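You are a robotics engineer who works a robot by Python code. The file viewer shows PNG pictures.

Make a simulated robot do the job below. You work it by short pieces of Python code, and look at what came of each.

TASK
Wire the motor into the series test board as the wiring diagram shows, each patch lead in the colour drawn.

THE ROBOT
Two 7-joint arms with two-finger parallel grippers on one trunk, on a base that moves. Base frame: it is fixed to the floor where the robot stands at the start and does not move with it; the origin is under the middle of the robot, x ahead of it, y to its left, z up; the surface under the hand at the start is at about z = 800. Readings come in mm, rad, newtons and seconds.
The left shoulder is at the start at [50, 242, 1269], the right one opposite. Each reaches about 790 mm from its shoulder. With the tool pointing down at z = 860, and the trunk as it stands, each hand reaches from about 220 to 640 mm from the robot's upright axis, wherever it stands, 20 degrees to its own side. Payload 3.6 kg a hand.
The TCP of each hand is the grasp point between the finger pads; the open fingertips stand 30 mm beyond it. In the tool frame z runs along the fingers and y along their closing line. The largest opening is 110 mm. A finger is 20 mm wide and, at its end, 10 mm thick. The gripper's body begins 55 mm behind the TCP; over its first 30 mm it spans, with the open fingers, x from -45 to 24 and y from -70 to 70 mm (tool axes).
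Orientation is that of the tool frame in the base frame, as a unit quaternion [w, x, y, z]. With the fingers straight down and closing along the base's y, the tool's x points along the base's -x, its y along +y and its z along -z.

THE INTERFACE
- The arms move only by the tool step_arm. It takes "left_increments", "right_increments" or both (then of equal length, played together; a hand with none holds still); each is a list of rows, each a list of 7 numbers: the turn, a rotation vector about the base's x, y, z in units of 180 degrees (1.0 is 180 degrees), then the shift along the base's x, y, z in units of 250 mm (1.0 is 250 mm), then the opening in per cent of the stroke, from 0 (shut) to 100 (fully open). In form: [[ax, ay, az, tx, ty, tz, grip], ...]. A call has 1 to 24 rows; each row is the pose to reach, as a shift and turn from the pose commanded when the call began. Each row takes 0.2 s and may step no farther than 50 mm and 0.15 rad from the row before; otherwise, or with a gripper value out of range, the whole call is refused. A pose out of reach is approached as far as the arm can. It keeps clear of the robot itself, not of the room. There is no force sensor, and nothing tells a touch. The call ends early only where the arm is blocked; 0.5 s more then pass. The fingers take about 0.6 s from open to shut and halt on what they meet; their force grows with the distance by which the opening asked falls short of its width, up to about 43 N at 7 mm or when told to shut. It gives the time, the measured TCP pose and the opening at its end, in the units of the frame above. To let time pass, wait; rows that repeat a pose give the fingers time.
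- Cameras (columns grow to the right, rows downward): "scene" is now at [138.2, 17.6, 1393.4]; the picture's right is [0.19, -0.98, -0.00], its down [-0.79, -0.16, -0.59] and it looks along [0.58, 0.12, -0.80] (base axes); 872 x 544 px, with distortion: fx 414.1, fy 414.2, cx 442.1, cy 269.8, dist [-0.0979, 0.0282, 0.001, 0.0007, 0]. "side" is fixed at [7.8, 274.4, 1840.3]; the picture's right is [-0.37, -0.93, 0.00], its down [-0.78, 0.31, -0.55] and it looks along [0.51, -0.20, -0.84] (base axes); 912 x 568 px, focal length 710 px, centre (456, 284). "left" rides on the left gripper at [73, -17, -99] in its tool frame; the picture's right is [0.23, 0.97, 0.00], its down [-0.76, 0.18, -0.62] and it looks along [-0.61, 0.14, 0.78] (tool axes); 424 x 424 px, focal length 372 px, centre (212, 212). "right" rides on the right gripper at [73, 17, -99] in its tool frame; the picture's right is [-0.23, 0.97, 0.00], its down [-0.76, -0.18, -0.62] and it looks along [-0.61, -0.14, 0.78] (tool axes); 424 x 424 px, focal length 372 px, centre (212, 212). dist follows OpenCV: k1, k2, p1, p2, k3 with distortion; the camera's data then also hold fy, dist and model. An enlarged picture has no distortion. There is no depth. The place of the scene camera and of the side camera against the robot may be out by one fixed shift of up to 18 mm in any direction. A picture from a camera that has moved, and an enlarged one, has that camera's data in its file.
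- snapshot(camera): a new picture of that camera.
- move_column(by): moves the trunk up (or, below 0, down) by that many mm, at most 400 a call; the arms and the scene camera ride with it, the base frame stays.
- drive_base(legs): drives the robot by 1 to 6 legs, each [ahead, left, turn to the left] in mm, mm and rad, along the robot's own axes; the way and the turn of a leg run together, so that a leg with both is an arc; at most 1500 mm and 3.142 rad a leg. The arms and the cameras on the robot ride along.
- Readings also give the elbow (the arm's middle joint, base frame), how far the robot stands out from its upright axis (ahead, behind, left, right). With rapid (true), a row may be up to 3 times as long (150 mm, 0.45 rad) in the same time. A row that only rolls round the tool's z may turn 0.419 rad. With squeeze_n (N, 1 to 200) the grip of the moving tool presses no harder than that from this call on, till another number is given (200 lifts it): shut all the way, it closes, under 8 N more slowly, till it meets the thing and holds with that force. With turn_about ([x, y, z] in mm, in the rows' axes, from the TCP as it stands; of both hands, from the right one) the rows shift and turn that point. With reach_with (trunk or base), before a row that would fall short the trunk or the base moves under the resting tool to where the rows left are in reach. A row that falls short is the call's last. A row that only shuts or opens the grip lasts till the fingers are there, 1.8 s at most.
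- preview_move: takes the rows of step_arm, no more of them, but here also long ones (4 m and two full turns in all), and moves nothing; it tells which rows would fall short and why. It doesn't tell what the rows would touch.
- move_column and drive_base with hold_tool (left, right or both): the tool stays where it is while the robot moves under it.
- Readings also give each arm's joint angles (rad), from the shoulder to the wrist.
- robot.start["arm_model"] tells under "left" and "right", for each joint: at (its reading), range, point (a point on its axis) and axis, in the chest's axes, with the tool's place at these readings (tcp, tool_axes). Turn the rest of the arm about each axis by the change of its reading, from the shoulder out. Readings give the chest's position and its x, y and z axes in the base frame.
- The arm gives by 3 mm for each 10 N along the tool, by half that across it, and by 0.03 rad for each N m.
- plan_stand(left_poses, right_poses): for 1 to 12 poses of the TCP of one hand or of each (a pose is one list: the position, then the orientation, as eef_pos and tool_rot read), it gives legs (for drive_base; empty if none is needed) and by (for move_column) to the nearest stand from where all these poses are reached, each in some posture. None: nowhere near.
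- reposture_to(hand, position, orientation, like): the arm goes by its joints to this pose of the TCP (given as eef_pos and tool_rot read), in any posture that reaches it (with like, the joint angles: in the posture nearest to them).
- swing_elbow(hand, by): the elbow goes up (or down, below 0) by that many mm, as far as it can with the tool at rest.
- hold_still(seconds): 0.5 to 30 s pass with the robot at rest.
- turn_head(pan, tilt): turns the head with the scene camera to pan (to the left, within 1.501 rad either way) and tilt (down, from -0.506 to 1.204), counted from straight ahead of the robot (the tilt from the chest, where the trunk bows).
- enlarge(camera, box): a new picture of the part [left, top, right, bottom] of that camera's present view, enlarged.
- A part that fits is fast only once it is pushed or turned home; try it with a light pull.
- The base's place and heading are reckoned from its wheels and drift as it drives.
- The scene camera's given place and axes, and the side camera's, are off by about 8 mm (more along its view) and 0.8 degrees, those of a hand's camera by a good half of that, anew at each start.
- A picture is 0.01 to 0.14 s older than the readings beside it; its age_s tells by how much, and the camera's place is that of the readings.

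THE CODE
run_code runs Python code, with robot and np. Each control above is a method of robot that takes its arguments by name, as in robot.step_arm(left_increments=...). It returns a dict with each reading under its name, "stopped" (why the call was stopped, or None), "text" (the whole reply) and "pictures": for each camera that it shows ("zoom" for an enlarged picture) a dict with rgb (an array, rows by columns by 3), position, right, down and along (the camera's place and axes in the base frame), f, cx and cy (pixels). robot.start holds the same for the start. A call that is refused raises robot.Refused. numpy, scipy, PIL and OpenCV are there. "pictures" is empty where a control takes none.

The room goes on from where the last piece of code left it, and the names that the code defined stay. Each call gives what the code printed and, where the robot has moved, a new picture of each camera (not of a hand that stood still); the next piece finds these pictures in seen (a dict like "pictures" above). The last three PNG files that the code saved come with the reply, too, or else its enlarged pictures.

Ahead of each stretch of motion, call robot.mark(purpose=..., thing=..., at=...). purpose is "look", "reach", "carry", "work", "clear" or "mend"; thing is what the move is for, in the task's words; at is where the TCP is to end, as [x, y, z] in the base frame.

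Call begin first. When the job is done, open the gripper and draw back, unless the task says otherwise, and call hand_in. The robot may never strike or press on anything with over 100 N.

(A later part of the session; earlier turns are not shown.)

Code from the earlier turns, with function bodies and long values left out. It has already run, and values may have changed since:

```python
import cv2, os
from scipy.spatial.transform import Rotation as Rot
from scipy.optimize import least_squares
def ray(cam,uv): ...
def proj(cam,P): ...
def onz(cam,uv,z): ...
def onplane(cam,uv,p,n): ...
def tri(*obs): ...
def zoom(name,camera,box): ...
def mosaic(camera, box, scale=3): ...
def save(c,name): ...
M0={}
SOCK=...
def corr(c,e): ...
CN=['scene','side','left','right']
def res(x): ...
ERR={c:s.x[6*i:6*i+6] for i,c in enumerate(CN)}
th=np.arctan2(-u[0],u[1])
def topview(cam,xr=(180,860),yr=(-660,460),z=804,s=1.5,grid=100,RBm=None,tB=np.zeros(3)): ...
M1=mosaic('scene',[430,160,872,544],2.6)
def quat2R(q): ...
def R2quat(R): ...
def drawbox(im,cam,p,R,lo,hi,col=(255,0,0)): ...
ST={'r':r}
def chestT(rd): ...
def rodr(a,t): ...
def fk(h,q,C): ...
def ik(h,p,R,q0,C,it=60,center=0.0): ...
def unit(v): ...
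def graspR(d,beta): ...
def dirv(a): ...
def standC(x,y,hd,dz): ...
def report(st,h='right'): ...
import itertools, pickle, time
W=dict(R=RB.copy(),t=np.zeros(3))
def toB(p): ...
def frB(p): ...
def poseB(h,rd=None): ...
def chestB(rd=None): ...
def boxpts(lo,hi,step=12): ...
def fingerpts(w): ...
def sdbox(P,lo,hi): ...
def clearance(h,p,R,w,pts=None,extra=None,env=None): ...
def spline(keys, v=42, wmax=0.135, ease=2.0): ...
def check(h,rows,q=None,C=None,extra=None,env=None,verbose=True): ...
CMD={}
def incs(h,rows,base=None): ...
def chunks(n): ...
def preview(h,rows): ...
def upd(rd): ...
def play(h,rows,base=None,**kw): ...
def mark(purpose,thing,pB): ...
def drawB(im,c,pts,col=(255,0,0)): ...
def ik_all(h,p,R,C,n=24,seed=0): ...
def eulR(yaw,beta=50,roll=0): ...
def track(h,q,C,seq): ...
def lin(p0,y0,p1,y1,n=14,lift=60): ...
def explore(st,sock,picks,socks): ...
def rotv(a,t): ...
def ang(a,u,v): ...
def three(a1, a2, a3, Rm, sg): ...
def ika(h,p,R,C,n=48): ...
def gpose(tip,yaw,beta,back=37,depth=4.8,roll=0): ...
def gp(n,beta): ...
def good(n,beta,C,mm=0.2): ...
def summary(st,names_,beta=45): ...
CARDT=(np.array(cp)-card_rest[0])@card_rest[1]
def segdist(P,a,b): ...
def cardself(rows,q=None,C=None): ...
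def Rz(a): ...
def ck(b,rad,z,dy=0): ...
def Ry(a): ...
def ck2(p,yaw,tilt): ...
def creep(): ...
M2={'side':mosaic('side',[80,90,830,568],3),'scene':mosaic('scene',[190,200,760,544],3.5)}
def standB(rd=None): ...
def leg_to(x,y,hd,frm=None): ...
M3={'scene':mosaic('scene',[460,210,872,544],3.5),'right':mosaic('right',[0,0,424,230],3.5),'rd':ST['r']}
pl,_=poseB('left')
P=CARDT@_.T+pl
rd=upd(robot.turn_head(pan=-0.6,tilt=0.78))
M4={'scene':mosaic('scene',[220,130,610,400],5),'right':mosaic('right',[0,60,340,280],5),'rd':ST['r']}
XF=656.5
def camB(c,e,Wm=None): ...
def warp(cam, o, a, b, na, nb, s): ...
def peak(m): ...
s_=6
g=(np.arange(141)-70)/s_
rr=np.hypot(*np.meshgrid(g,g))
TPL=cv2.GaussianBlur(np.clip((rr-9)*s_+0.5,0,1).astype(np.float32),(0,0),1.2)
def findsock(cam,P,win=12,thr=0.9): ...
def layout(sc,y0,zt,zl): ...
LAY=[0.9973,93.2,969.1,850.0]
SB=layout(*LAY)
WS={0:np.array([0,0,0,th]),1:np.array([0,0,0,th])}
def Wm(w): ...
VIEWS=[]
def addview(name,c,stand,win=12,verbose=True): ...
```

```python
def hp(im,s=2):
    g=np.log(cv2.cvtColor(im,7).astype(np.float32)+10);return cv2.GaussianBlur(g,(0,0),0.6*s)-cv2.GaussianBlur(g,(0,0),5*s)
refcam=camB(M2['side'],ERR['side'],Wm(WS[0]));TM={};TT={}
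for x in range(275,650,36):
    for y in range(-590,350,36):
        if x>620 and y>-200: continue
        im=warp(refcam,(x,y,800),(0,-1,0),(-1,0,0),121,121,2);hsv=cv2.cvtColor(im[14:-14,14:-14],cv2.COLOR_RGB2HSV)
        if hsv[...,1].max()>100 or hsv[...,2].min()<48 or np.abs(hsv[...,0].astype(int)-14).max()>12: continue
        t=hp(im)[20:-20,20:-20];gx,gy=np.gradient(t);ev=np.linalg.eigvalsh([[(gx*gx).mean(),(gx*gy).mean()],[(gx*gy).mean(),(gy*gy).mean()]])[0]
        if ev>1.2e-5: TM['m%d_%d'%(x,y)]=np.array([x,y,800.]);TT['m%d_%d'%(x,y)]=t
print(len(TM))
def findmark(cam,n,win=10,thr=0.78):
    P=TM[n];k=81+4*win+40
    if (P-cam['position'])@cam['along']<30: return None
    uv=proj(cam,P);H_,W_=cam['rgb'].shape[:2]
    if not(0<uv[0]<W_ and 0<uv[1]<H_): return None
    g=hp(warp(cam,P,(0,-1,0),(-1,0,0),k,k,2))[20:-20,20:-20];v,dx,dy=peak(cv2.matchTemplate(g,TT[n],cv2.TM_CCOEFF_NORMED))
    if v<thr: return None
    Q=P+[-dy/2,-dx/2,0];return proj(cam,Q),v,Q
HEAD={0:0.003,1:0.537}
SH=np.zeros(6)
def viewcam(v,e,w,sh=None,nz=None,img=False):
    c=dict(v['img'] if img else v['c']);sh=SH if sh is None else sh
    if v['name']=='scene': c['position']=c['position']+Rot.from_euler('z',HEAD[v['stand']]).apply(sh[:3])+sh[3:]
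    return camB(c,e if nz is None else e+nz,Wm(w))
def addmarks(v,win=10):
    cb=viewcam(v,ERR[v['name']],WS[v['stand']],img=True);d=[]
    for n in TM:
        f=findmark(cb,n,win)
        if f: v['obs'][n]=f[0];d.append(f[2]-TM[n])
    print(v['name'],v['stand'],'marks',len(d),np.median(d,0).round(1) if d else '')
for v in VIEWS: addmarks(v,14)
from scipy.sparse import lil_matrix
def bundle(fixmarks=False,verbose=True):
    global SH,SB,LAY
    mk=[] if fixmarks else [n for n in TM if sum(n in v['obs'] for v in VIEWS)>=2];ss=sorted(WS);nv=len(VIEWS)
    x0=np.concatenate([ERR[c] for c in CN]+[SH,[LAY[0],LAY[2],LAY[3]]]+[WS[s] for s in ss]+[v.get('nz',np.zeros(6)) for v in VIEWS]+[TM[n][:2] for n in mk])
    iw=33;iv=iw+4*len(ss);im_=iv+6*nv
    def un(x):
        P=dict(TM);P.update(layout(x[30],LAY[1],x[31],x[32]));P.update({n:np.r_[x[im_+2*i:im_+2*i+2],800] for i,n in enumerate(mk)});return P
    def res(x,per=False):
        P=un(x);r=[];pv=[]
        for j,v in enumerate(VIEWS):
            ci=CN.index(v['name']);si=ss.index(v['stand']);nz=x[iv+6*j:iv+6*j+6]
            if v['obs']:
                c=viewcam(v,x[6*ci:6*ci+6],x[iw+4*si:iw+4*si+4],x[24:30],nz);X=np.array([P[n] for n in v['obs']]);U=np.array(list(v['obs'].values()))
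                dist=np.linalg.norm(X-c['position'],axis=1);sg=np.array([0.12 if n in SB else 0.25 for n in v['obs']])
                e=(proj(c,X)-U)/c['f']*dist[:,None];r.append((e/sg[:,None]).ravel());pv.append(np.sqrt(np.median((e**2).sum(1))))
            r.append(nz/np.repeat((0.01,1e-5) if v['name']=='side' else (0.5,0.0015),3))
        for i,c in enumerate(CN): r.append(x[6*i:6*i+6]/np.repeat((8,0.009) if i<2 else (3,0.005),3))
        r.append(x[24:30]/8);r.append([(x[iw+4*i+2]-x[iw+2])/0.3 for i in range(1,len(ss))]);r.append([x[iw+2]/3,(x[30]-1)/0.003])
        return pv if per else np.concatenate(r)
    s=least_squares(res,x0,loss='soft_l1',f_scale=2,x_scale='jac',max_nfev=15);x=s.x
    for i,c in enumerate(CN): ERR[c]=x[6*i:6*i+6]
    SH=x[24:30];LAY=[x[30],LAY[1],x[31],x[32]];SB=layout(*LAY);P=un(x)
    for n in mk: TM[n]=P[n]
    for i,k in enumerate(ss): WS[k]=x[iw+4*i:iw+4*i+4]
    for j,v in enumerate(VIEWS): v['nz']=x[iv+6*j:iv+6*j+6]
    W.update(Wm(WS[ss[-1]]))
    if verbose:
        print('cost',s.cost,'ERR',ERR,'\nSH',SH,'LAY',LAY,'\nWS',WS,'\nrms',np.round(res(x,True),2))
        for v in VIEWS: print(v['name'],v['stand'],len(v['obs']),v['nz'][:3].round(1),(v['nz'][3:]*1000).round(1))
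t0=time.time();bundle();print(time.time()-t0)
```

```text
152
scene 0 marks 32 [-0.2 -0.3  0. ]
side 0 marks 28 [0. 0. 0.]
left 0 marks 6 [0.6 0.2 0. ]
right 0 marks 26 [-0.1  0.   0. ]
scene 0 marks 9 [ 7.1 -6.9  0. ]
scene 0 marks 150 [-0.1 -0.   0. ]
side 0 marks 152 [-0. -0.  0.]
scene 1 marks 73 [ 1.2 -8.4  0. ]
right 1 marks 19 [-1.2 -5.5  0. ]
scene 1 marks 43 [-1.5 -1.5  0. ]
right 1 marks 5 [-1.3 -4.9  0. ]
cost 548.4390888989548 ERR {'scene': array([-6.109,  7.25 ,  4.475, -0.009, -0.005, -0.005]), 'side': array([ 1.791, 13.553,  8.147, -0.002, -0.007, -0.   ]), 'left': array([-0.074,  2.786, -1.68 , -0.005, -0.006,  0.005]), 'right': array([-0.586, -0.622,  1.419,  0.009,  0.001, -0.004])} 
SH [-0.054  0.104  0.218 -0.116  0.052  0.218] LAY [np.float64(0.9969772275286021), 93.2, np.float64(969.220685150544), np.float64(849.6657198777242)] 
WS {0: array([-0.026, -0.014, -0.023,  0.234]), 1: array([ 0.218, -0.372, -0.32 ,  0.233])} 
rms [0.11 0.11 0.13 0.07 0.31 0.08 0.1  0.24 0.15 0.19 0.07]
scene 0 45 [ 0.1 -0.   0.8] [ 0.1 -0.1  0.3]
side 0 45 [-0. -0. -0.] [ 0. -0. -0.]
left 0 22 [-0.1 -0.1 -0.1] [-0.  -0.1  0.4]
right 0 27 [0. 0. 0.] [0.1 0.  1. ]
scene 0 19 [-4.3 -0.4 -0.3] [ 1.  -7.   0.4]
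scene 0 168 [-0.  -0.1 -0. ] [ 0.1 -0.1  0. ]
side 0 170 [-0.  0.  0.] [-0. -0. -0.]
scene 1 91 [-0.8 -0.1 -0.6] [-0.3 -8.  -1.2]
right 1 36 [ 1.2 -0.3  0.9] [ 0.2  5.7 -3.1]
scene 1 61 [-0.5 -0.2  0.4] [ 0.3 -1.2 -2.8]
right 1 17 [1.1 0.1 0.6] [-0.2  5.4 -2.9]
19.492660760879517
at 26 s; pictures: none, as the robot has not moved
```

```python
def bundle(fixmarks=False,verbose=True,iters=8,show=99):
    global SH,SB,LAY
    mk=[] if fixmarks else [n for n in TM if sum(n in v['obs'] for v in VIEWS)>=2];mi={n:i for i,n in enumerate(mk)};ss=sorted(WS);nv=len(VIEWS)
    x=np.concatenate([ERR[c] for c in CN]+[SH,[LAY[0],LAY[2],LAY[3]]]+[WS[s] for s in ss]+[v.get('nz',np.zeros(6)) for v in VIEWS]+[TM[n][:2] for n in mk])
    iw=33;iv=iw+4*len(ss);im_=iv+6*nv;N=len(x)
    pw=np.zeros(N);pm=np.zeros(N)
    for i,c in enumerate(CN): pw[6*i:6*i+6]=1/np.repeat((8,0.009) if i<2 else (3,0.005),3)
    pw[24:30]=1/8;pw[30]=1/0.004;pm[30]=1
    for i in range(len(ss)): pw[iw+4*i+2]=1/2
    for j,v in enumerate(VIEWS): pw[iv+6*j:iv+6*j+6]=1/np.repeat((0.01,1e-5) if v['name']=='side' else (0.4,0.0012),3)
    pw[im_:]=1/5;pm[im_:]=x[im_:]
    def vres(j,x,dP=0):
        v=VIEWS[j];ci=CN.index(v['name']);si=ss.index(v['stand']);L=layout(x[30],LAY[1],x[31],x[32])
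        c=viewcam(v,x[6*ci:6*ci+6],x[iw+4*si:iw+4*si+4],x[24:30],x[iv+6*j:iv+6*j+6])
        X=np.array([L[n] if n in L else (np.r_[x[im_+2*mi[n]:im_+2*mi[n]+2],800] if n in mi else TM[n]) for n in v['obs']])+dP
        return (proj(c,X)-np.array(list(v['obs'].values())))/c['f']*np.linalg.norm(X-c['position'],axis=1)[:,None]
    for it in range(iters):
        H=np.diag(pw**2);g=pw**2*(x-pm);pv=[]
        for i in range(1,len(ss)):
            a=np.zeros(N);a[iw+4*i+2]=1/0.4;a[iw+2]=-1/0.4;H+=np.outer(a,a);g+=a*(a@x)
        for j,v in enumerate(VIEWS):
            if not v['obs']: pv.append(0);continue
            ci=CN.index(v['name']);si=ss.index(v['stand']);e=vres(j,x);pv.append(np.sqrt(np.median((e**2).sum(1))))
            J=np.zeros((e.size,N))
            for k in list(range(6*ci,6*ci+6))+list(range(24,33))+list(range(iw+4*si,iw+4*si+4))+list(range(iv+6*j,iv+6*j+6)):
                x2=x.copy();x2[k]+=1e-5;J[:,k]=((vres(j,x2)-e)/1e-5).ravel()
            for a in(0,1):
                d=(vres(j,x,np.eye(3)[a]*1e-3)-e)/1e-3
                for i,n in enumerate(v['obs']):
                    if n in mi: J[2*i:2*i+2,im_+2*mi[n]+a]=d[i]
            sg=np.array([0.12 if n in SB else 0.25 for n in v['obs']]);u=np.linalg.norm(e,axis=1)/sg
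            w=np.repeat(1/sg**2/(1+(u/(3 if it>1 else 30))**2),2);H+=J.T@(J*w[:,None]);g+=J.T@(w*e.ravel())
        x=x-np.linalg.solve(H,g)
    for i,c in enumerate(CN): ERR[c]=x[6*i:6*i+6]
    SH=x[24:30];LAY=[float(x[30]),LAY[1],float(x[31]),float(x[32])];SB=layout(*LAY)
    for n in mk: TM[n]=np.r_[x[im_+2*mi[n]:im_+2*mi[n]+2],800]
    for i,k in enumerate(ss): WS[k]=x[iw+4*i:iw+4*i+4]
    for j,v in enumerate(VIEWS): v['nz']=x[iv+6*j:iv+6*j+6]
    W.update(Wm(WS[ss[-1]]))
    if verbose:
        sd=np.sqrt(np.diag(np.linalg.inv(H)))
        for c in(('scene','right') if show<99 else CN): print(c,ERR[c][:3].round(2),(ERR[c][3:]*1000).round(1))
        print('sd right',sd[18:21].round(2),(sd[21:24]*1000).round(1),'SH',SH.round(1),'LAY',np.round(LAY,4),'W',{k:np.r_[w[:3],np.degrees(w[3])].round(2) for k,w in WS.items()})
        for v,e in list(zip(VIEWS,pv))[-show:]: print(v['name'],v['stand'],len(v['obs']),'rms %.2f'%e,v['nz'][:3].round(1),(v['nz'][3:]*1000).round(1))
t0=time.time();bundle();print(time.time()-t0)
```

```text
scene [-6.92 -3.89  5.64] [-9.2 -7.5 -2.7]
side [ 1.76 11.26  6.94] [-4.1 -8.1  0.4]
left [ 1.    3.23 -2.05] [-5.2 -6.1  7.2]
right [-1.45 -0.2   1.02] [ 9.   4.3 -1.5]
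sd right [2.05 1.8  1.6 ] [0.9 1.8 2.2] SH [-2.3  1.4 -2.8 -6.6 -3.9 -2.8] LAY [  0.998  93.2   969.584 849.823] W {0: array([-0.29,  3.36, -0.09, 13.24]), 1: array([-1.52,  0.86, -0.18, 12.92])}
scene 0 45 rms 0.05 [ 0.  -0.1 -0.1] [-0.   0.2 -0.3]
side 0 45 rms 0.03 [-0. -0.  0.] [ 0. -0.  0.]
left 0 22 rms 0.06 [ 0.   0.1 -0. ] [-0.3 -0.4  0.4]
right 0 27 rms 0.04 [-0.  -0.1  0.1] [0.9 0.5 0.1]
scene 0 19 rms 0.06 [-0.1 -0.1 -0.1] [ 0.1 -0.1  0. ]
scene 0 168 rms 0.04 [0.  0.2 0.3] [-0.  -0.   0.1]
side 0 170 rms 0.03 [ 0.  0. -0.] [-0.  0. -0.]
scene 1 91 rms 0.04 [0.1 0.1 0.2] [-0.  -0.1 -0. ]
right 1 36 rms 0.06 [-0.1 -0.1  0. ] [-0.   0.1 -0.4]
scene 1 61 rms 0.04 [-0.  -0.1 -0.2] [-0.1 -0.1  0.2]
right 1 17 rms 0.06 [ 0.1  0.1 -0.1] [-0.4 -0.3  0.2]
2.0261285305023193
at 26 s; pictures: none, as the robot has not moved
```

```python
STAND=1
def cb(name,c,stand=None):
    stand=STAND if stand is None else stand
    return viewcam(dict(name=name,img=c,stand=stand),ERR[name],WS[0 if name=='side' else stand],img=True)
def camR(c):
    R=np.stack([c['right'],c['down'],c['along']],1);U,_,Vt=np.linalg.svd(R);return U@Vt
PAIRS=[(robot.start,M0['right']),(M3['rd'],M3['right']),(M4['rd'],M4['right'])]
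for rd_,c in PAIRS:
    R=quat2R(rd_['right_tool_rot']);print(R.T@(c['position']-rd_['right_eef_pos']),(R.T@camR(c)).T.round(4).tolist())
fs=mosaic('scene',[190,0,450,170],6);fd=mosaic('side',[170,200,350,390],6);fr=mosaic('right',[0,80,424,300],4)
p,R=poseB('right');w=ST['r']['right_width']
for n,m in(('scene',fs),('side',fd),('right',fr)):
    im=m['rgb'].copy();c=cb(n,m)
    drawbox(im,c,p,R,(-10,w/2,10),(10,w/2+10,30));drawbox(im,c,p,R,(-10,-w/2-10,10),(10,-w/2,30));save(im,'f_'+n)
```

```text
[ 72.7  18.  -98.8] [[-0.2281, 0.9736, 0.0005], [-0.7603, -0.1778, -0.6248], [-0.6082, -0.1429, 0.7808]]
[ 72.868  17.159 -98.3  ] [[-0.2277, 0.9737, 0.0014], [-0.7615, -0.1772, -0.6234], [-0.6068, -0.143, 0.7819]]
[ 73.604  16.489 -98.449] [[-0.2271, 0.9739, 0.0009], [-0.7608, -0.1769, -0.6245], [-0.608, -0.1425, 0.7811]]
at 26 s; pictures: f_scene.png, f_side.png, f_right.png
```

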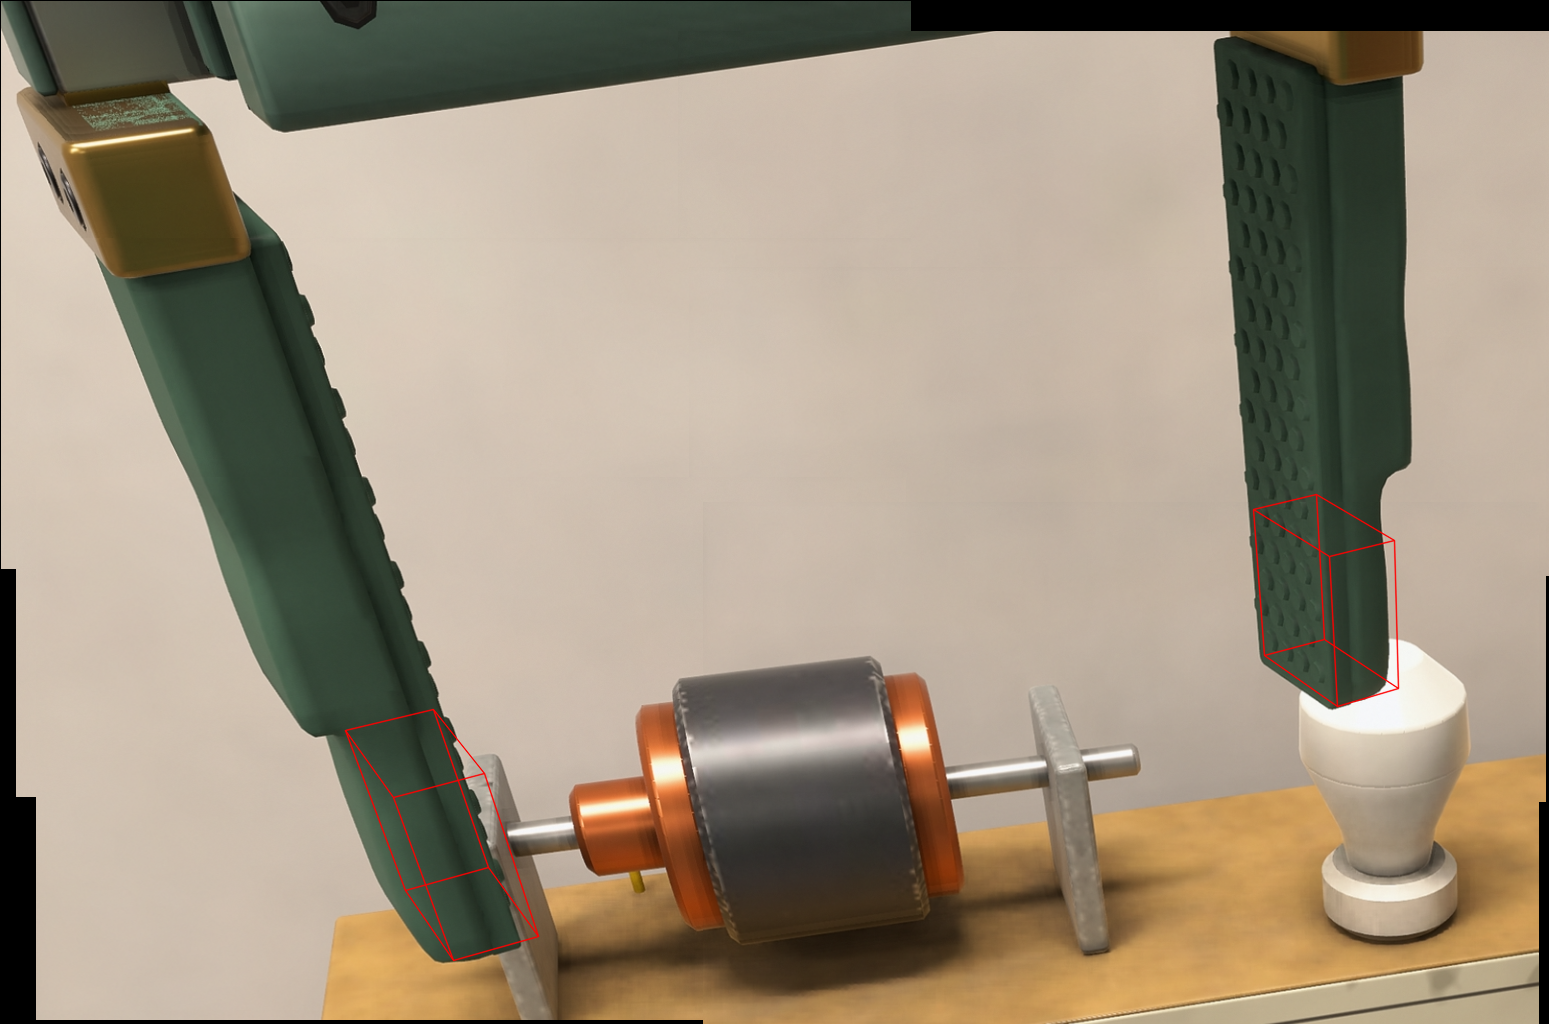

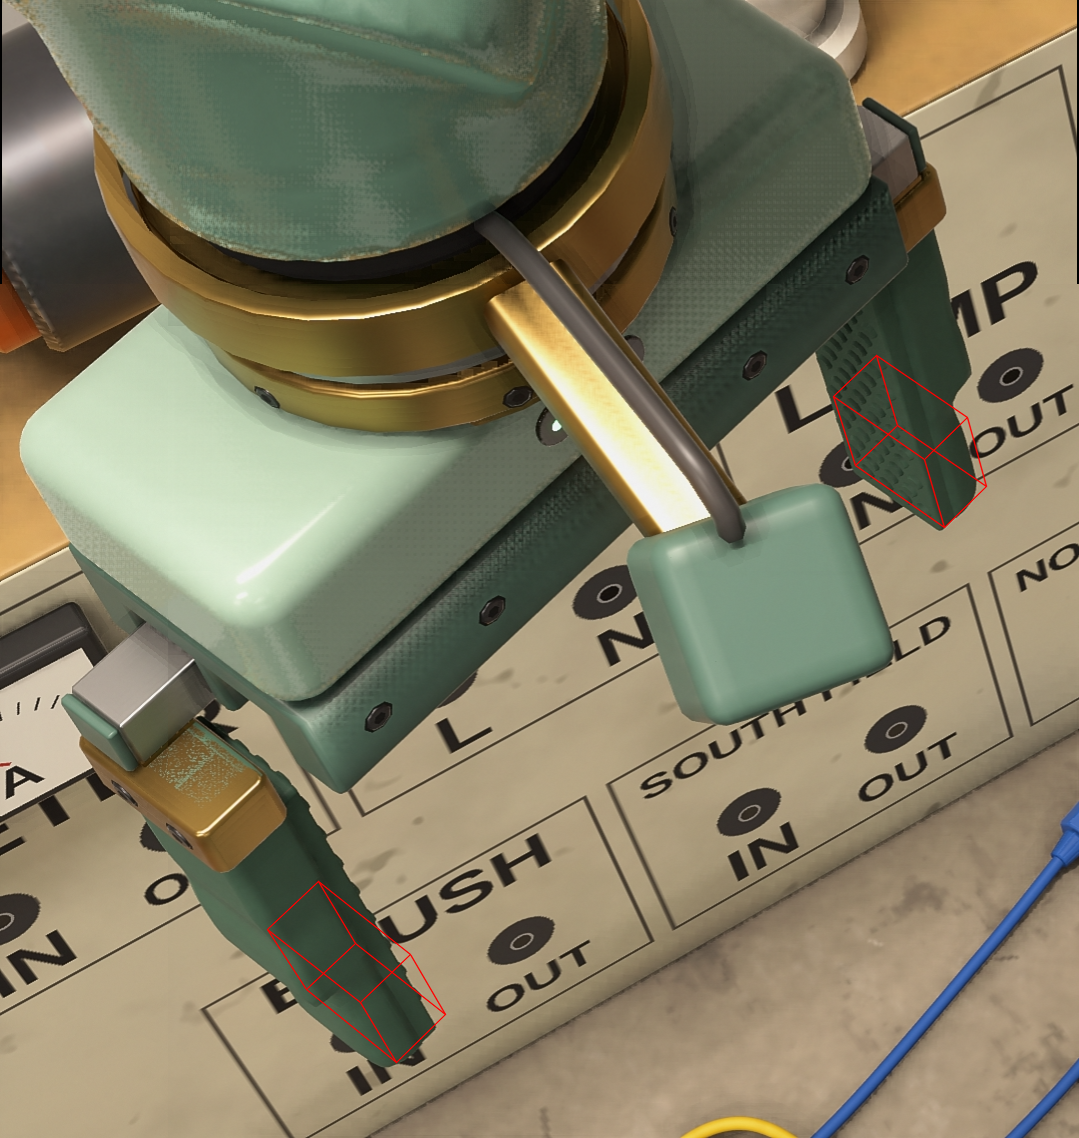

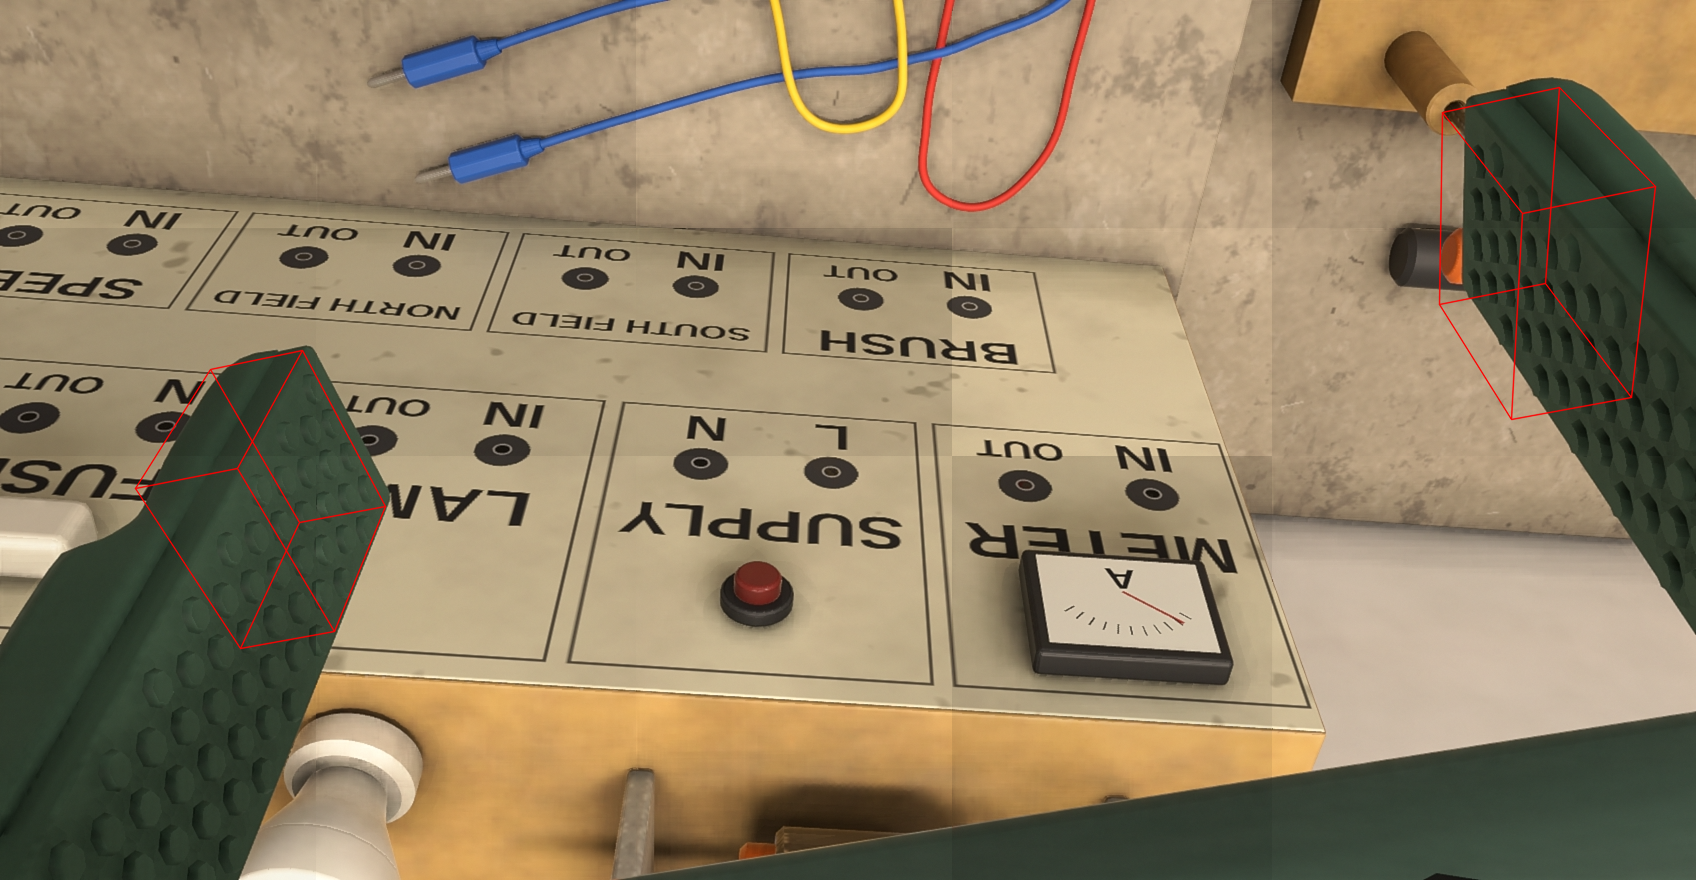

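```python
RTC=Rot.from_matrix([quat2R(rd_['right_tool_rot']).T@camR(c) for rd_,c in PAIRS]).mean().as_matrix();PTC=np.array([73.05,17.15,-98.6])
def toolB(c=None):
    # tool pose from the (less noisy) hand camera record
    c=c or ST['r']['pictures'].get('right') or robot.snapshot(camera='right')['pictures']['right']
    R=camR(c)@RTC.T;return toB(np.array(c['position'])-R@PTC),W['R'].T@R
p,R=toolB(fr);print(p,poseB('right')[0])
cs,cd,cr=cb('scene',fs),cb('side',fd),cb('right',fr)
for o in[((cs,(520,945)),(cd,(436,1027)),(cr,(1466,100))),((cs,(1333,709)),(cd,(941,530)),(cr,(309,346))),((cs,(1260,660)),(cd,(851,466)),(cr,(388,497)))]:
    P,e=tri(*o);print(R.T@(P-p),e)
def showtop(cam,c,half=45,s=8,z=806,name='top'):
    im=warp(cam,(c[0],c[1],z),(0,-1,0),(-1,0,0),2*half*s,2*half*s,s)
    for k in range(-200,201,10):
        for ax in(0,1):
            v=np.round(c[ax]/10)*10+k;i=int(round(half*s-(v-c[ax])*s))
            if 0<=i<2*half*s:
                if ax==0: cv2.line(im,(0,i),(14,i),(255,255,0),1);cv2.putText(im,'%d'%v,(15,i+4),0,0.4,(255,255,0),1)
                else: cv2.line(im,(i,0),(i,12),(255,255,0),1);cv2.putText(im,'%d'%v,(i-12,24),0,0.4,(255,255,0),1)
    if name: save(im,name)
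    return im
save(np.hstack([showtop(cb('right',M4['right']),(612,75),50,name=None),showtop(cb('scene',M4['scene']),(612,75),50,name=None)]),'top')
C=chestB();q0=np.array(ST['r']['right_joint angles'])
pg,Rg=gpose((601,37,806.2),-69,48);pa=pg+[-25,20,75]
Q,E,M=ika('right',pa,Rg,C);k=(Q[:,5]<0)&(Q[:,2]<0)&(E[:,2]>1050)
for q,e,m in zip(Q[k],E[k],M[k]): print(q.round(2),e.round(),m.round(2))
```

```text
[ 436.588  212.211 1278.45 ] [ 436.888  212.962 1278.578]
[ 9.808 57.96  30.232] [0.1, 0.1, 0.1]
[  9.489 -53.758  30.171] [0.0, 0.1, 0.1]
[-10.568 -53.961  30.466] [0.1, 0.6, 0.6]
[ 1.34  0.48 -1.81  1.43  1.79 -2.4   0.36] [ 424.  -12. 1152.] 0.46
[ 1.25  0.49 -1.66  1.43  1.77 -2.53  0.39] [ 415.  -18. 1132.] 0.33
[ 1.16  0.49 -1.52  1.43  1.76 -2.67  0.43] [ 406.  -21. 1112.] 0.19
[ 1.07  0.48 -1.37  1.43  1.76 -2.82  0.48] [ 395.  -22. 1092.] 0.04
[ 1.72  0.26 -2.46  1.43  1.94 -1.78  0.19] [ 439.   53. 1243.] 0.11
[ 1.66  0.32 -2.34  1.43  1.9  -1.9   0.22] [ 439.   36. 1228.] 0.23
[ 1.59  0.37 -2.21  1.43  1.87 -2.03  0.26] [ 438.   21. 1210.] 0.35
[ 1.51  0.42 -2.08  1.43  1.84 -2.15  0.29] [ 435.    8. 1192.] 0.48
[ 1.43  0.45 -1.95  1.43  1.81 -2.27  0.32] [ 430.   -3. 1172.] 0.59
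at 26 s; pictures: top.png
```

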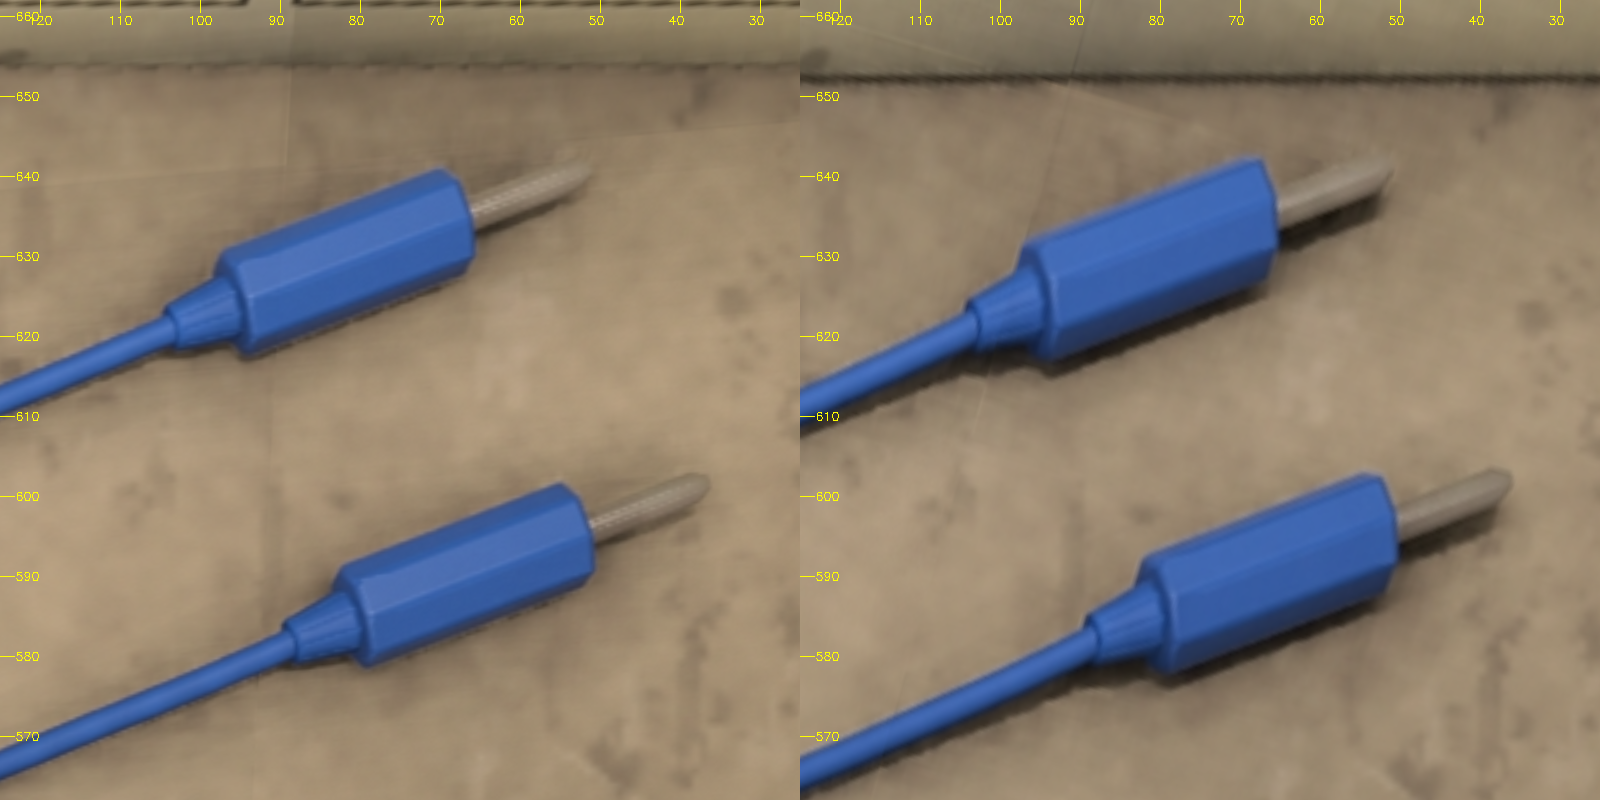

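```python
import inspect
EPRI=ERR['right'][:3]-RTC.T@np.array([-0.3,2.05,0.3]);print(EPRI)
def bundle(fixmarks=False,verbose=True,iters=8,show=99):
    global SH,SB,LAY
    mk=[] if fixmarks else [n for n in TM if sum(n in v['obs'] for v in VIEWS)>=2];mi={n:i for i,n in enumerate(mk)};ss=sorted(WS);nv=len(VIEWS)
    x=np.concatenate([ERR[c] for c in CN]+[SH,[LAY[0],LAY[2],LAY[3]]]+[WS[s] for s in ss]+[v.get('nz',np.zeros(6)) for v in VIEWS]+[TM[n][:2] for n in mk])
    iw=33;iv=iw+4*len(ss);im_=iv+6*nv;N=len(x)
    pw=np.zeros(N);pm=np.zeros(N)
    for i,c in enumerate(CN): pw[6*i:6*i+6]=1/np.repeat((8,0.009) if i<2 else (3,0.005),3)
    pw[18:21]=1/0.5;pm[18:21]=EPRI
    pw[24:30]=1/8;pw[30]=1/0.004;pm[30]=1
    for i in range(len(ss)): pw[iw+4*i+2]=1/2
    for j,v in enumerate(VIEWS): pw[iv+6*j:iv+6*j+6]=1/np.repeat((0.01,1e-5) if v['name']=='side' else (0.4,0.0012),3)
    pw[im_:]=1/5;pm[im_:]=x[im_:]
    def vres(j,x,dP=0):
        v=VIEWS[j];ci=CN.index(v['name']);si=ss.index(v['stand']);L=layout(x[30],LAY[1],x[31],x[32])
        c=viewcam(v,x[6*ci:6*ci+6],x[iw+4*si:iw+4*si+4],x[24:30],x[iv+6*j:iv+6*j+6])
        X=np.array([L[n] if n in L else (np.r_[x[im_+2*mi[n]:im_+2*mi[n]+2],800] if n in mi else TM[n]) for n in v['obs']])+dP
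        return (proj(c,X)-np.array(list(v['obs'].values())))/c['f']*np.linalg.norm(X-c['position'],axis=1)[:,None]
    for it in range(iters):
        H=np.diag(pw**2);g=pw**2*(x-pm);pv=[]
        for i in range(1,len(ss)):
            a=np.zeros(N);a[iw+4*i+2]=1/0.4;a[iw+2]=-1/0.4;H+=np.outer(a,a);g+=a*(a@x)
        for j,v in enumerate(VIEWS):
            if not v['obs']: pv.append(0);continue
            ci=CN.index(v['name']);si=ss.index(v['stand']);e=vres(j,x);pv.append(np.sqrt(np.median((e**2).sum(1))))
            J=np.zeros((e.size,N))
            for k in list(range(6*ci,6*ci+6))+list(range(24,33))+list(range(iw+4*si,iw+4*si+4))+list(range(iv+6*j,iv+6*j+6)):
                x2=x.copy();x2[k]+=1e-5;J[:,k]=((vres(j,x2)-e)/1e-5).ravel()
            if mk:
              for a in(0,1):
                d=(vres(j,x,np.eye(3)[a]*1e-3)-e)/1e-3
                for i,n in enumerate(v['obs']):
                    if n in mi: J[2*i:2*i+2,im_+2*mi[n]+a]=d[i]
            sg=np.array([0.12 if n in SB else 0.2 for n in v['obs']]);u=np.linalg.norm(e,axis=1)/sg
            w=np.repeat(1/sg**2/(1+(u/(3 if it>1 else 30))**2),2);H+=J.T@(J*w[:,None]);g+=J.T@(w*e.ravel())
        x=x-np.linalg.solve(H,g)
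    for i,c in enumerate(CN): ERR[c]=x[6*i:6*i+6]
    SH=x[24:30];LAY=[float(x[30]),LAY[1],float(x[31]),float(x[32])];SB=layout(*LAY)
    for n in mk: TM[n]=np.r_[x[im_+2*mi[n]:im_+2*mi[n]+2],800]
    for i,k in enumerate(ss): WS[k]=x[iw+4*i:iw+4*i+4]
    for j,v in enumerate(VIEWS): v['nz']=x[iv+6*j:iv+6*j+6]
    W.update(Wm(WS[ss[-1]]))
    if verbose:
        print('right',ERR['right'][:3].round(2),(ERR['right'][3:]*1000).round(1),'LAY',np.round(LAY,4).tolist(),'W',np.r_[WS[ss[-1]][:3],np.degrees(WS[ss[-1]][3])].round(2))
        for v,e in list(zip(VIEWS,pv))[-show:]: print(v['name'],v['stand'],len(v['obs']),'rms %.2f'%e,v['nz'][:3].round(1),(v['nz'][3:]*1000).round(1))
bundle(show=4)
C=chestB()
def jpath(q0,q1,C,n=20,h='right'):
    return [fk(h,q0+(q1-q0)*s,C) for s in np.linspace(0,1,n+1)]
def jcheck(q0,q1,w=30,h='right',verbose=True):
    L=jpath(np.array(q0),np.array(q1),chestB(),h=h);best={};a,b=L[0][0],L[-1][0]
    for i,(p,R,pts,_) in enumerate(L):
        for k,v in clearance(h,p,R,w,pts).items():
            if k not in best or v[0]<best[k][0]: best[k]=v+(i,)
    P=np.array([l[0] for l in L]);t=np.clip((P-a)@(b-a)/((b-a)@(b-a)),0,1);dev=np.linalg.norm(P-a-t[:,None]*(b-a),axis=1).max()
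    if verbose: print('dev %.0f sink %.0f'%(dev,min(a[2],b[2])-P[:,2].min()),best,'\n',P[::2].round().tolist())
    return best,dev
q1=np.array([1.43,0.45,-1.95,1.43,1.81,-2.27,0.32]);jcheck(q0,q1,110)
```

```text
[-3.51   0.12   0.899]
right [-3.48  0.09  0.95] [ 9.   4.3 -1.4] LAY [0.9981, 93.2, 969.6135, 849.8451] W [-0.75 -1.   -0.   12.91]
scene 1 91 rms 0.04 [0.1 0.1 0.2] [-0.  -0.1 -0.1]
right 1 36 rms 0.06 [-0.1 -0.1  0. ] [-0.   0.  -0.4]
scene 1 61 rms 0.03 [-0.  -0.1 -0.2] [-0.1 -0.1  0.1]
right 1 17 rms 0.06 [ 0.1  0.1 -0.1] [-0.4 -0.4  0.2]
dev 273 sink 0 {'body': (-10.9, 'armature', 15), 'cam': (-12.3, 'armature', 14), 'finger': (-53.5, 'board', 16), 'upper': (173.7, 'fuse', 20), 'fore': (67.0, 'armature', 14)} 
 [[436.0, 214.0, 1280.0], [428.0, 278.0, 1256.0], [426.0, 343.0, 1254.0], [449.0, 398.0, 1266.0], [507.0, 428.0, 1268.0], [584.0, 426.0, 1237.0], [651.0, 388.0, 1167.0], [680.0, 322.0, 1074.0], [662.0, 242.0, 987.0], [612.0, 166.0, 928.0], [557.0, 107.0, 902.0]]
at 26 s; pictures: none, as the robot has not moved
```

```python
out=[]
for x in(340,380,420):
  for y in(0,70,140):
    for z in(930,990,1050):
      for yaw in(-70,-35,0):
        for be in(10,30,48):
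          R=eulR(yaw,be);Q,E,M=ika('right',np.array([x,y,z]),R,C,24);k=(Q[:,5]<0)&(Q[:,2]<0)&(Q[:,0]>0.5)&(M>0.25)&(E[:,2]>1100)
          for q in Q[k]:
            L=jpath(q0,q,C,8);P=np.array([l[0] for l in L]);a,b=P[0],P[-1];t=np.clip((P-a)@(b-a)/((b-a)@(b-a)),0,1);dev=np.linalg.norm(P-a-t[:,None]*(b-a),axis=1).max()
            if dev<175 and P[:,0].max()<540 and P[:,2].min()>z-30: out.append((np.linalg.norm(np.diff(P,axis=0),axis=1).sum()+np.linalg.norm(b-pa)+60*np.abs(q-q1).max(),dev,(x,y,z,yaw,be),q))
out.sort(key=lambda a:a[0]);print(len(out))
for o in out[:6]: print(round(o[0]),round(o[1]),o[2],o[3].round(2))
if out: jcheck(q0,out[0][3],110)
```

```text
5
857 171 (420, 140, 930, 0, 10) [ 1.7   0.85 -2.12  2.23  1.46 -1.41 -0.91]
882 170 (420, 140, 990, -35, 10) [ 1.84  0.82 -2.04  2.26  1.8  -1.62 -0.27]
894 166 (420, 70, 930, -70, 10) [ 1.69  1.   -2.11  2.21  1.67 -1.58  0.15]
907 172 (420, 140, 930, 0, 10) [ 1.36  0.93 -1.73  2.23  1.51 -1.67 -0.93]
931 173 (420, 140, 990, -35, 10) [ 1.5   0.89 -1.66  2.26  1.85 -1.94 -0.2 ]
dev 171 sink 0 {'body': (116.2, 'pilot', 16), 'cam': (105.0, 'armature', 16), 'finger': (52.3, 'thandle', 17), 'upper': (232.9, 'switch', 20), 'fore': (158.7, 'armature', 12)} 
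 [[436.0, 214.0, 1280.0], [413.0, 251.0, 1248.0], [387.0, 289.0, 1233.0], [373.0, 326.0, 1233.0], [381.0, 355.0, 1235.0], [413.0, 371.0, 1225.0], [454.0, 368.0, 1189.0], [488.0, 341.0, 1126.0], [495.0, 290.0, 1048.0], [470.0, 219.0, 977.0], [420.0, 140.0, 930.0]]
at 26 s; pictures: none, as the robot has not moved
```

```python
o=out[2];jcheck(q0,o[3],110);x,y,z,yaw,be=o[2]
def repost(p,R,q,h='right'):
    rd=upd(robot.reposture_to(hand=h,position=[float(v) for v in frB(p)],orientation=R2quat(W['R']@R),like=[float(v) for v in q]))
    CMD[h]=(np.array(p,float),R,rd[h+'_width']/1.1);print('t',rd['t'],'q',rd[h+'_joint angles'],poseB(h)[0]-p)
pg,Rg=gpose((601.5,36.5,805.8),-68.5,48);pa=pg+[-12,12,48]
mark('reach','blue patch lead',pg)
repost(np.array([x,y,z],float),eulR(yaw,be),o[3])
rows=spline([CMD['right'],(pa,Rg,30)])
check('right',rows);print(preview('right',rows))
```

```text
dev 171 sink 0 {'body': (100.4, 'pilot', 17), 'cam': (68.6, 'armature', 14), 'finger': (62.7, 'meter', 16), 'upper': (250.8, 'switch', 20), 'fore': (143.1, 'armature', 13)} 
 [[436.0, 214.0, 1280.0], [414.0, 250.0, 1251.0], [392.0, 289.0, 1241.0], [387.0, 324.0, 1247.0], [409.0, 348.0, 1253.0], [454.0, 355.0, 1239.0], [505.0, 337.0, 1194.0], [537.0, 293.0, 1120.0], [532.0, 228.0, 1036.0], [488.0, 149.0, 967.0], [420.0, 70.0, 930.0]]
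t 30.5 q [1.691, 1.009, -2.087, 2.218, 1.682, -1.595, 0.152] [ 0.265 -0.255 -0.597]
7 rows; ik err 0.0 q end [ 1.53  0.38 -2.2   1.35  1.78 -1.97  0.17] margin [1.27 0.78 0.37 0.33 1.08 0.9  2.77] elbow [ 435.   20. 1187.] 
   {'body': (38.4, 'board', 6), 'cam': (90.9, 'board', 6), 'finger': (49.0, 'table', 6), 'upper': (168.4, 'lamp', 6), 'fore': (68.3, 'pilot', 6)}
every row is in reach
at 30 s; pictures: scene, right, side
```

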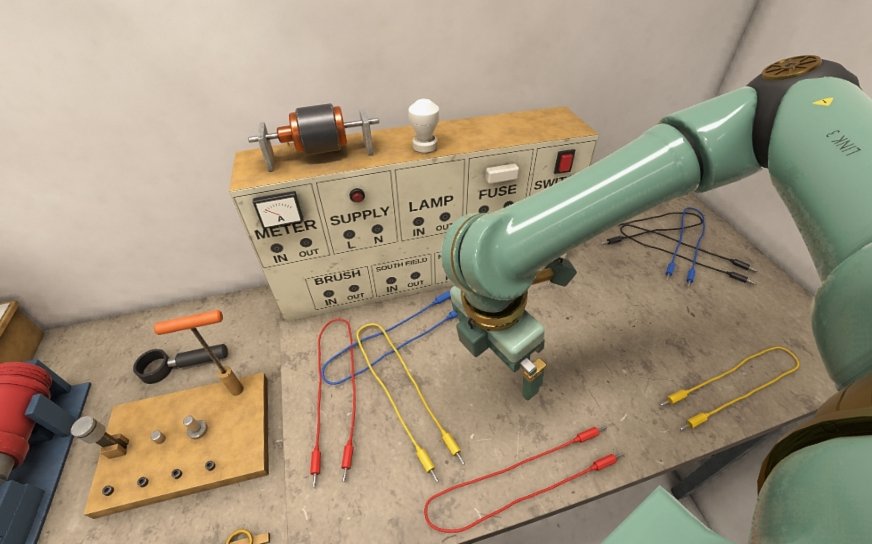

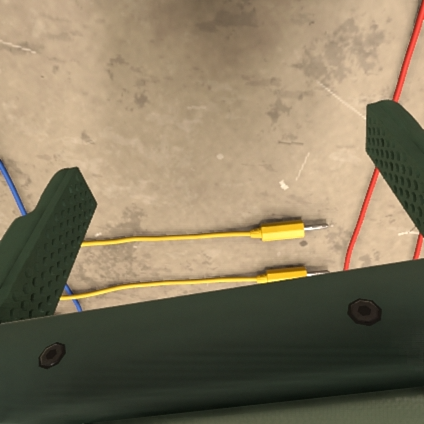

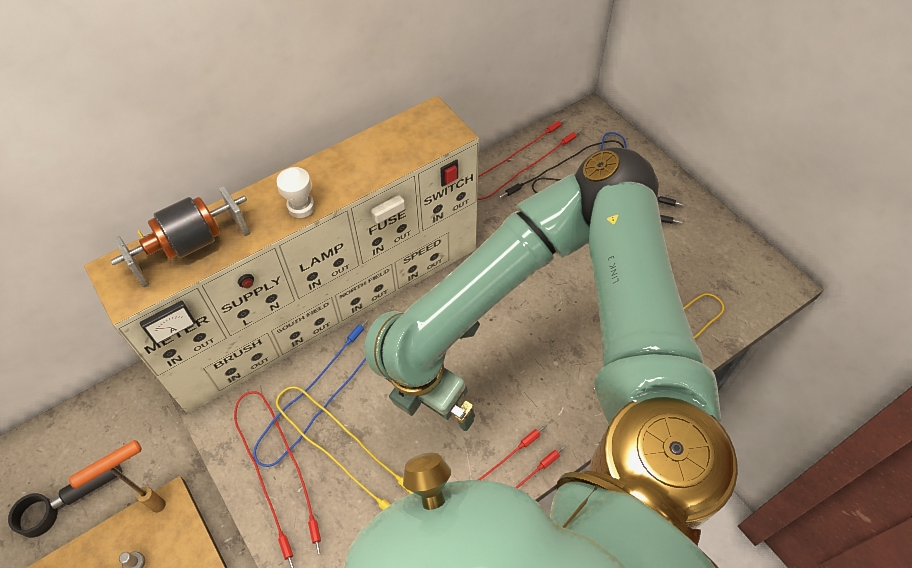

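```python
def handview(box=(0,0,424,270),scale=2.2,ba=True,win=5):
    m=mosaic('right',list(box),scale);addview('right',m,STAND,win,verbose=False);addmarks(VIEWS[-1],win)
    PAIRS.append((ST['r'],{k:v for k,v in m.items() if k!='rgb'}))
    if ba: bundle(fixmarks=True,iters=4,show=1)
    v=VIEWS[-1];return viewcam(v,ERR['right'],WS[STAND],nz=v.get('nz'),img=True)
handview()
play('right',rows)
c=handview();save(c,'a')
m=mosaic('right',[130,80,330,270],4);save(m,'b');showtop(cb('right',m),(600,70),45)
```

```text
right 1 marks 11 [-1.5  0.2  0. ]
right [-3.56 -0.27  0.68] [ 9.2  3.2 -0.3] LAY [0.998, 93.2, 969.6186, 849.8459] W [-1.7  -0.77 -0.2  12.83]
right 1 11 rms 0.07 [-0.1  0.1 -0.4] [ 0.1 -0.8  0.2]
t 32.4 right at [570.   98.  878.6] err [-0.4  1.   2.1] rot err 0.011 w 32.9 q [1.532, 0.374, -2.206, 1.349, 1.785, -1.97, 0.175] elbow [ 438.   21. 1191.]
right 1 marks 2 [ 0.9 -3.   0. ]
right [-3.41  0.68  0.46] [8.9 2.2 1. ] LAY [0.9981, 93.2, 969.6163, 849.8506] W [-1.59  0.1   0.81 12.73]
right 1 4 rms 0.11 [0.4 0.6 0.7] [-1.3  0.8  0.1]
at 32 s; pictures: scene, right, side, a.png, b.png, top.png
```

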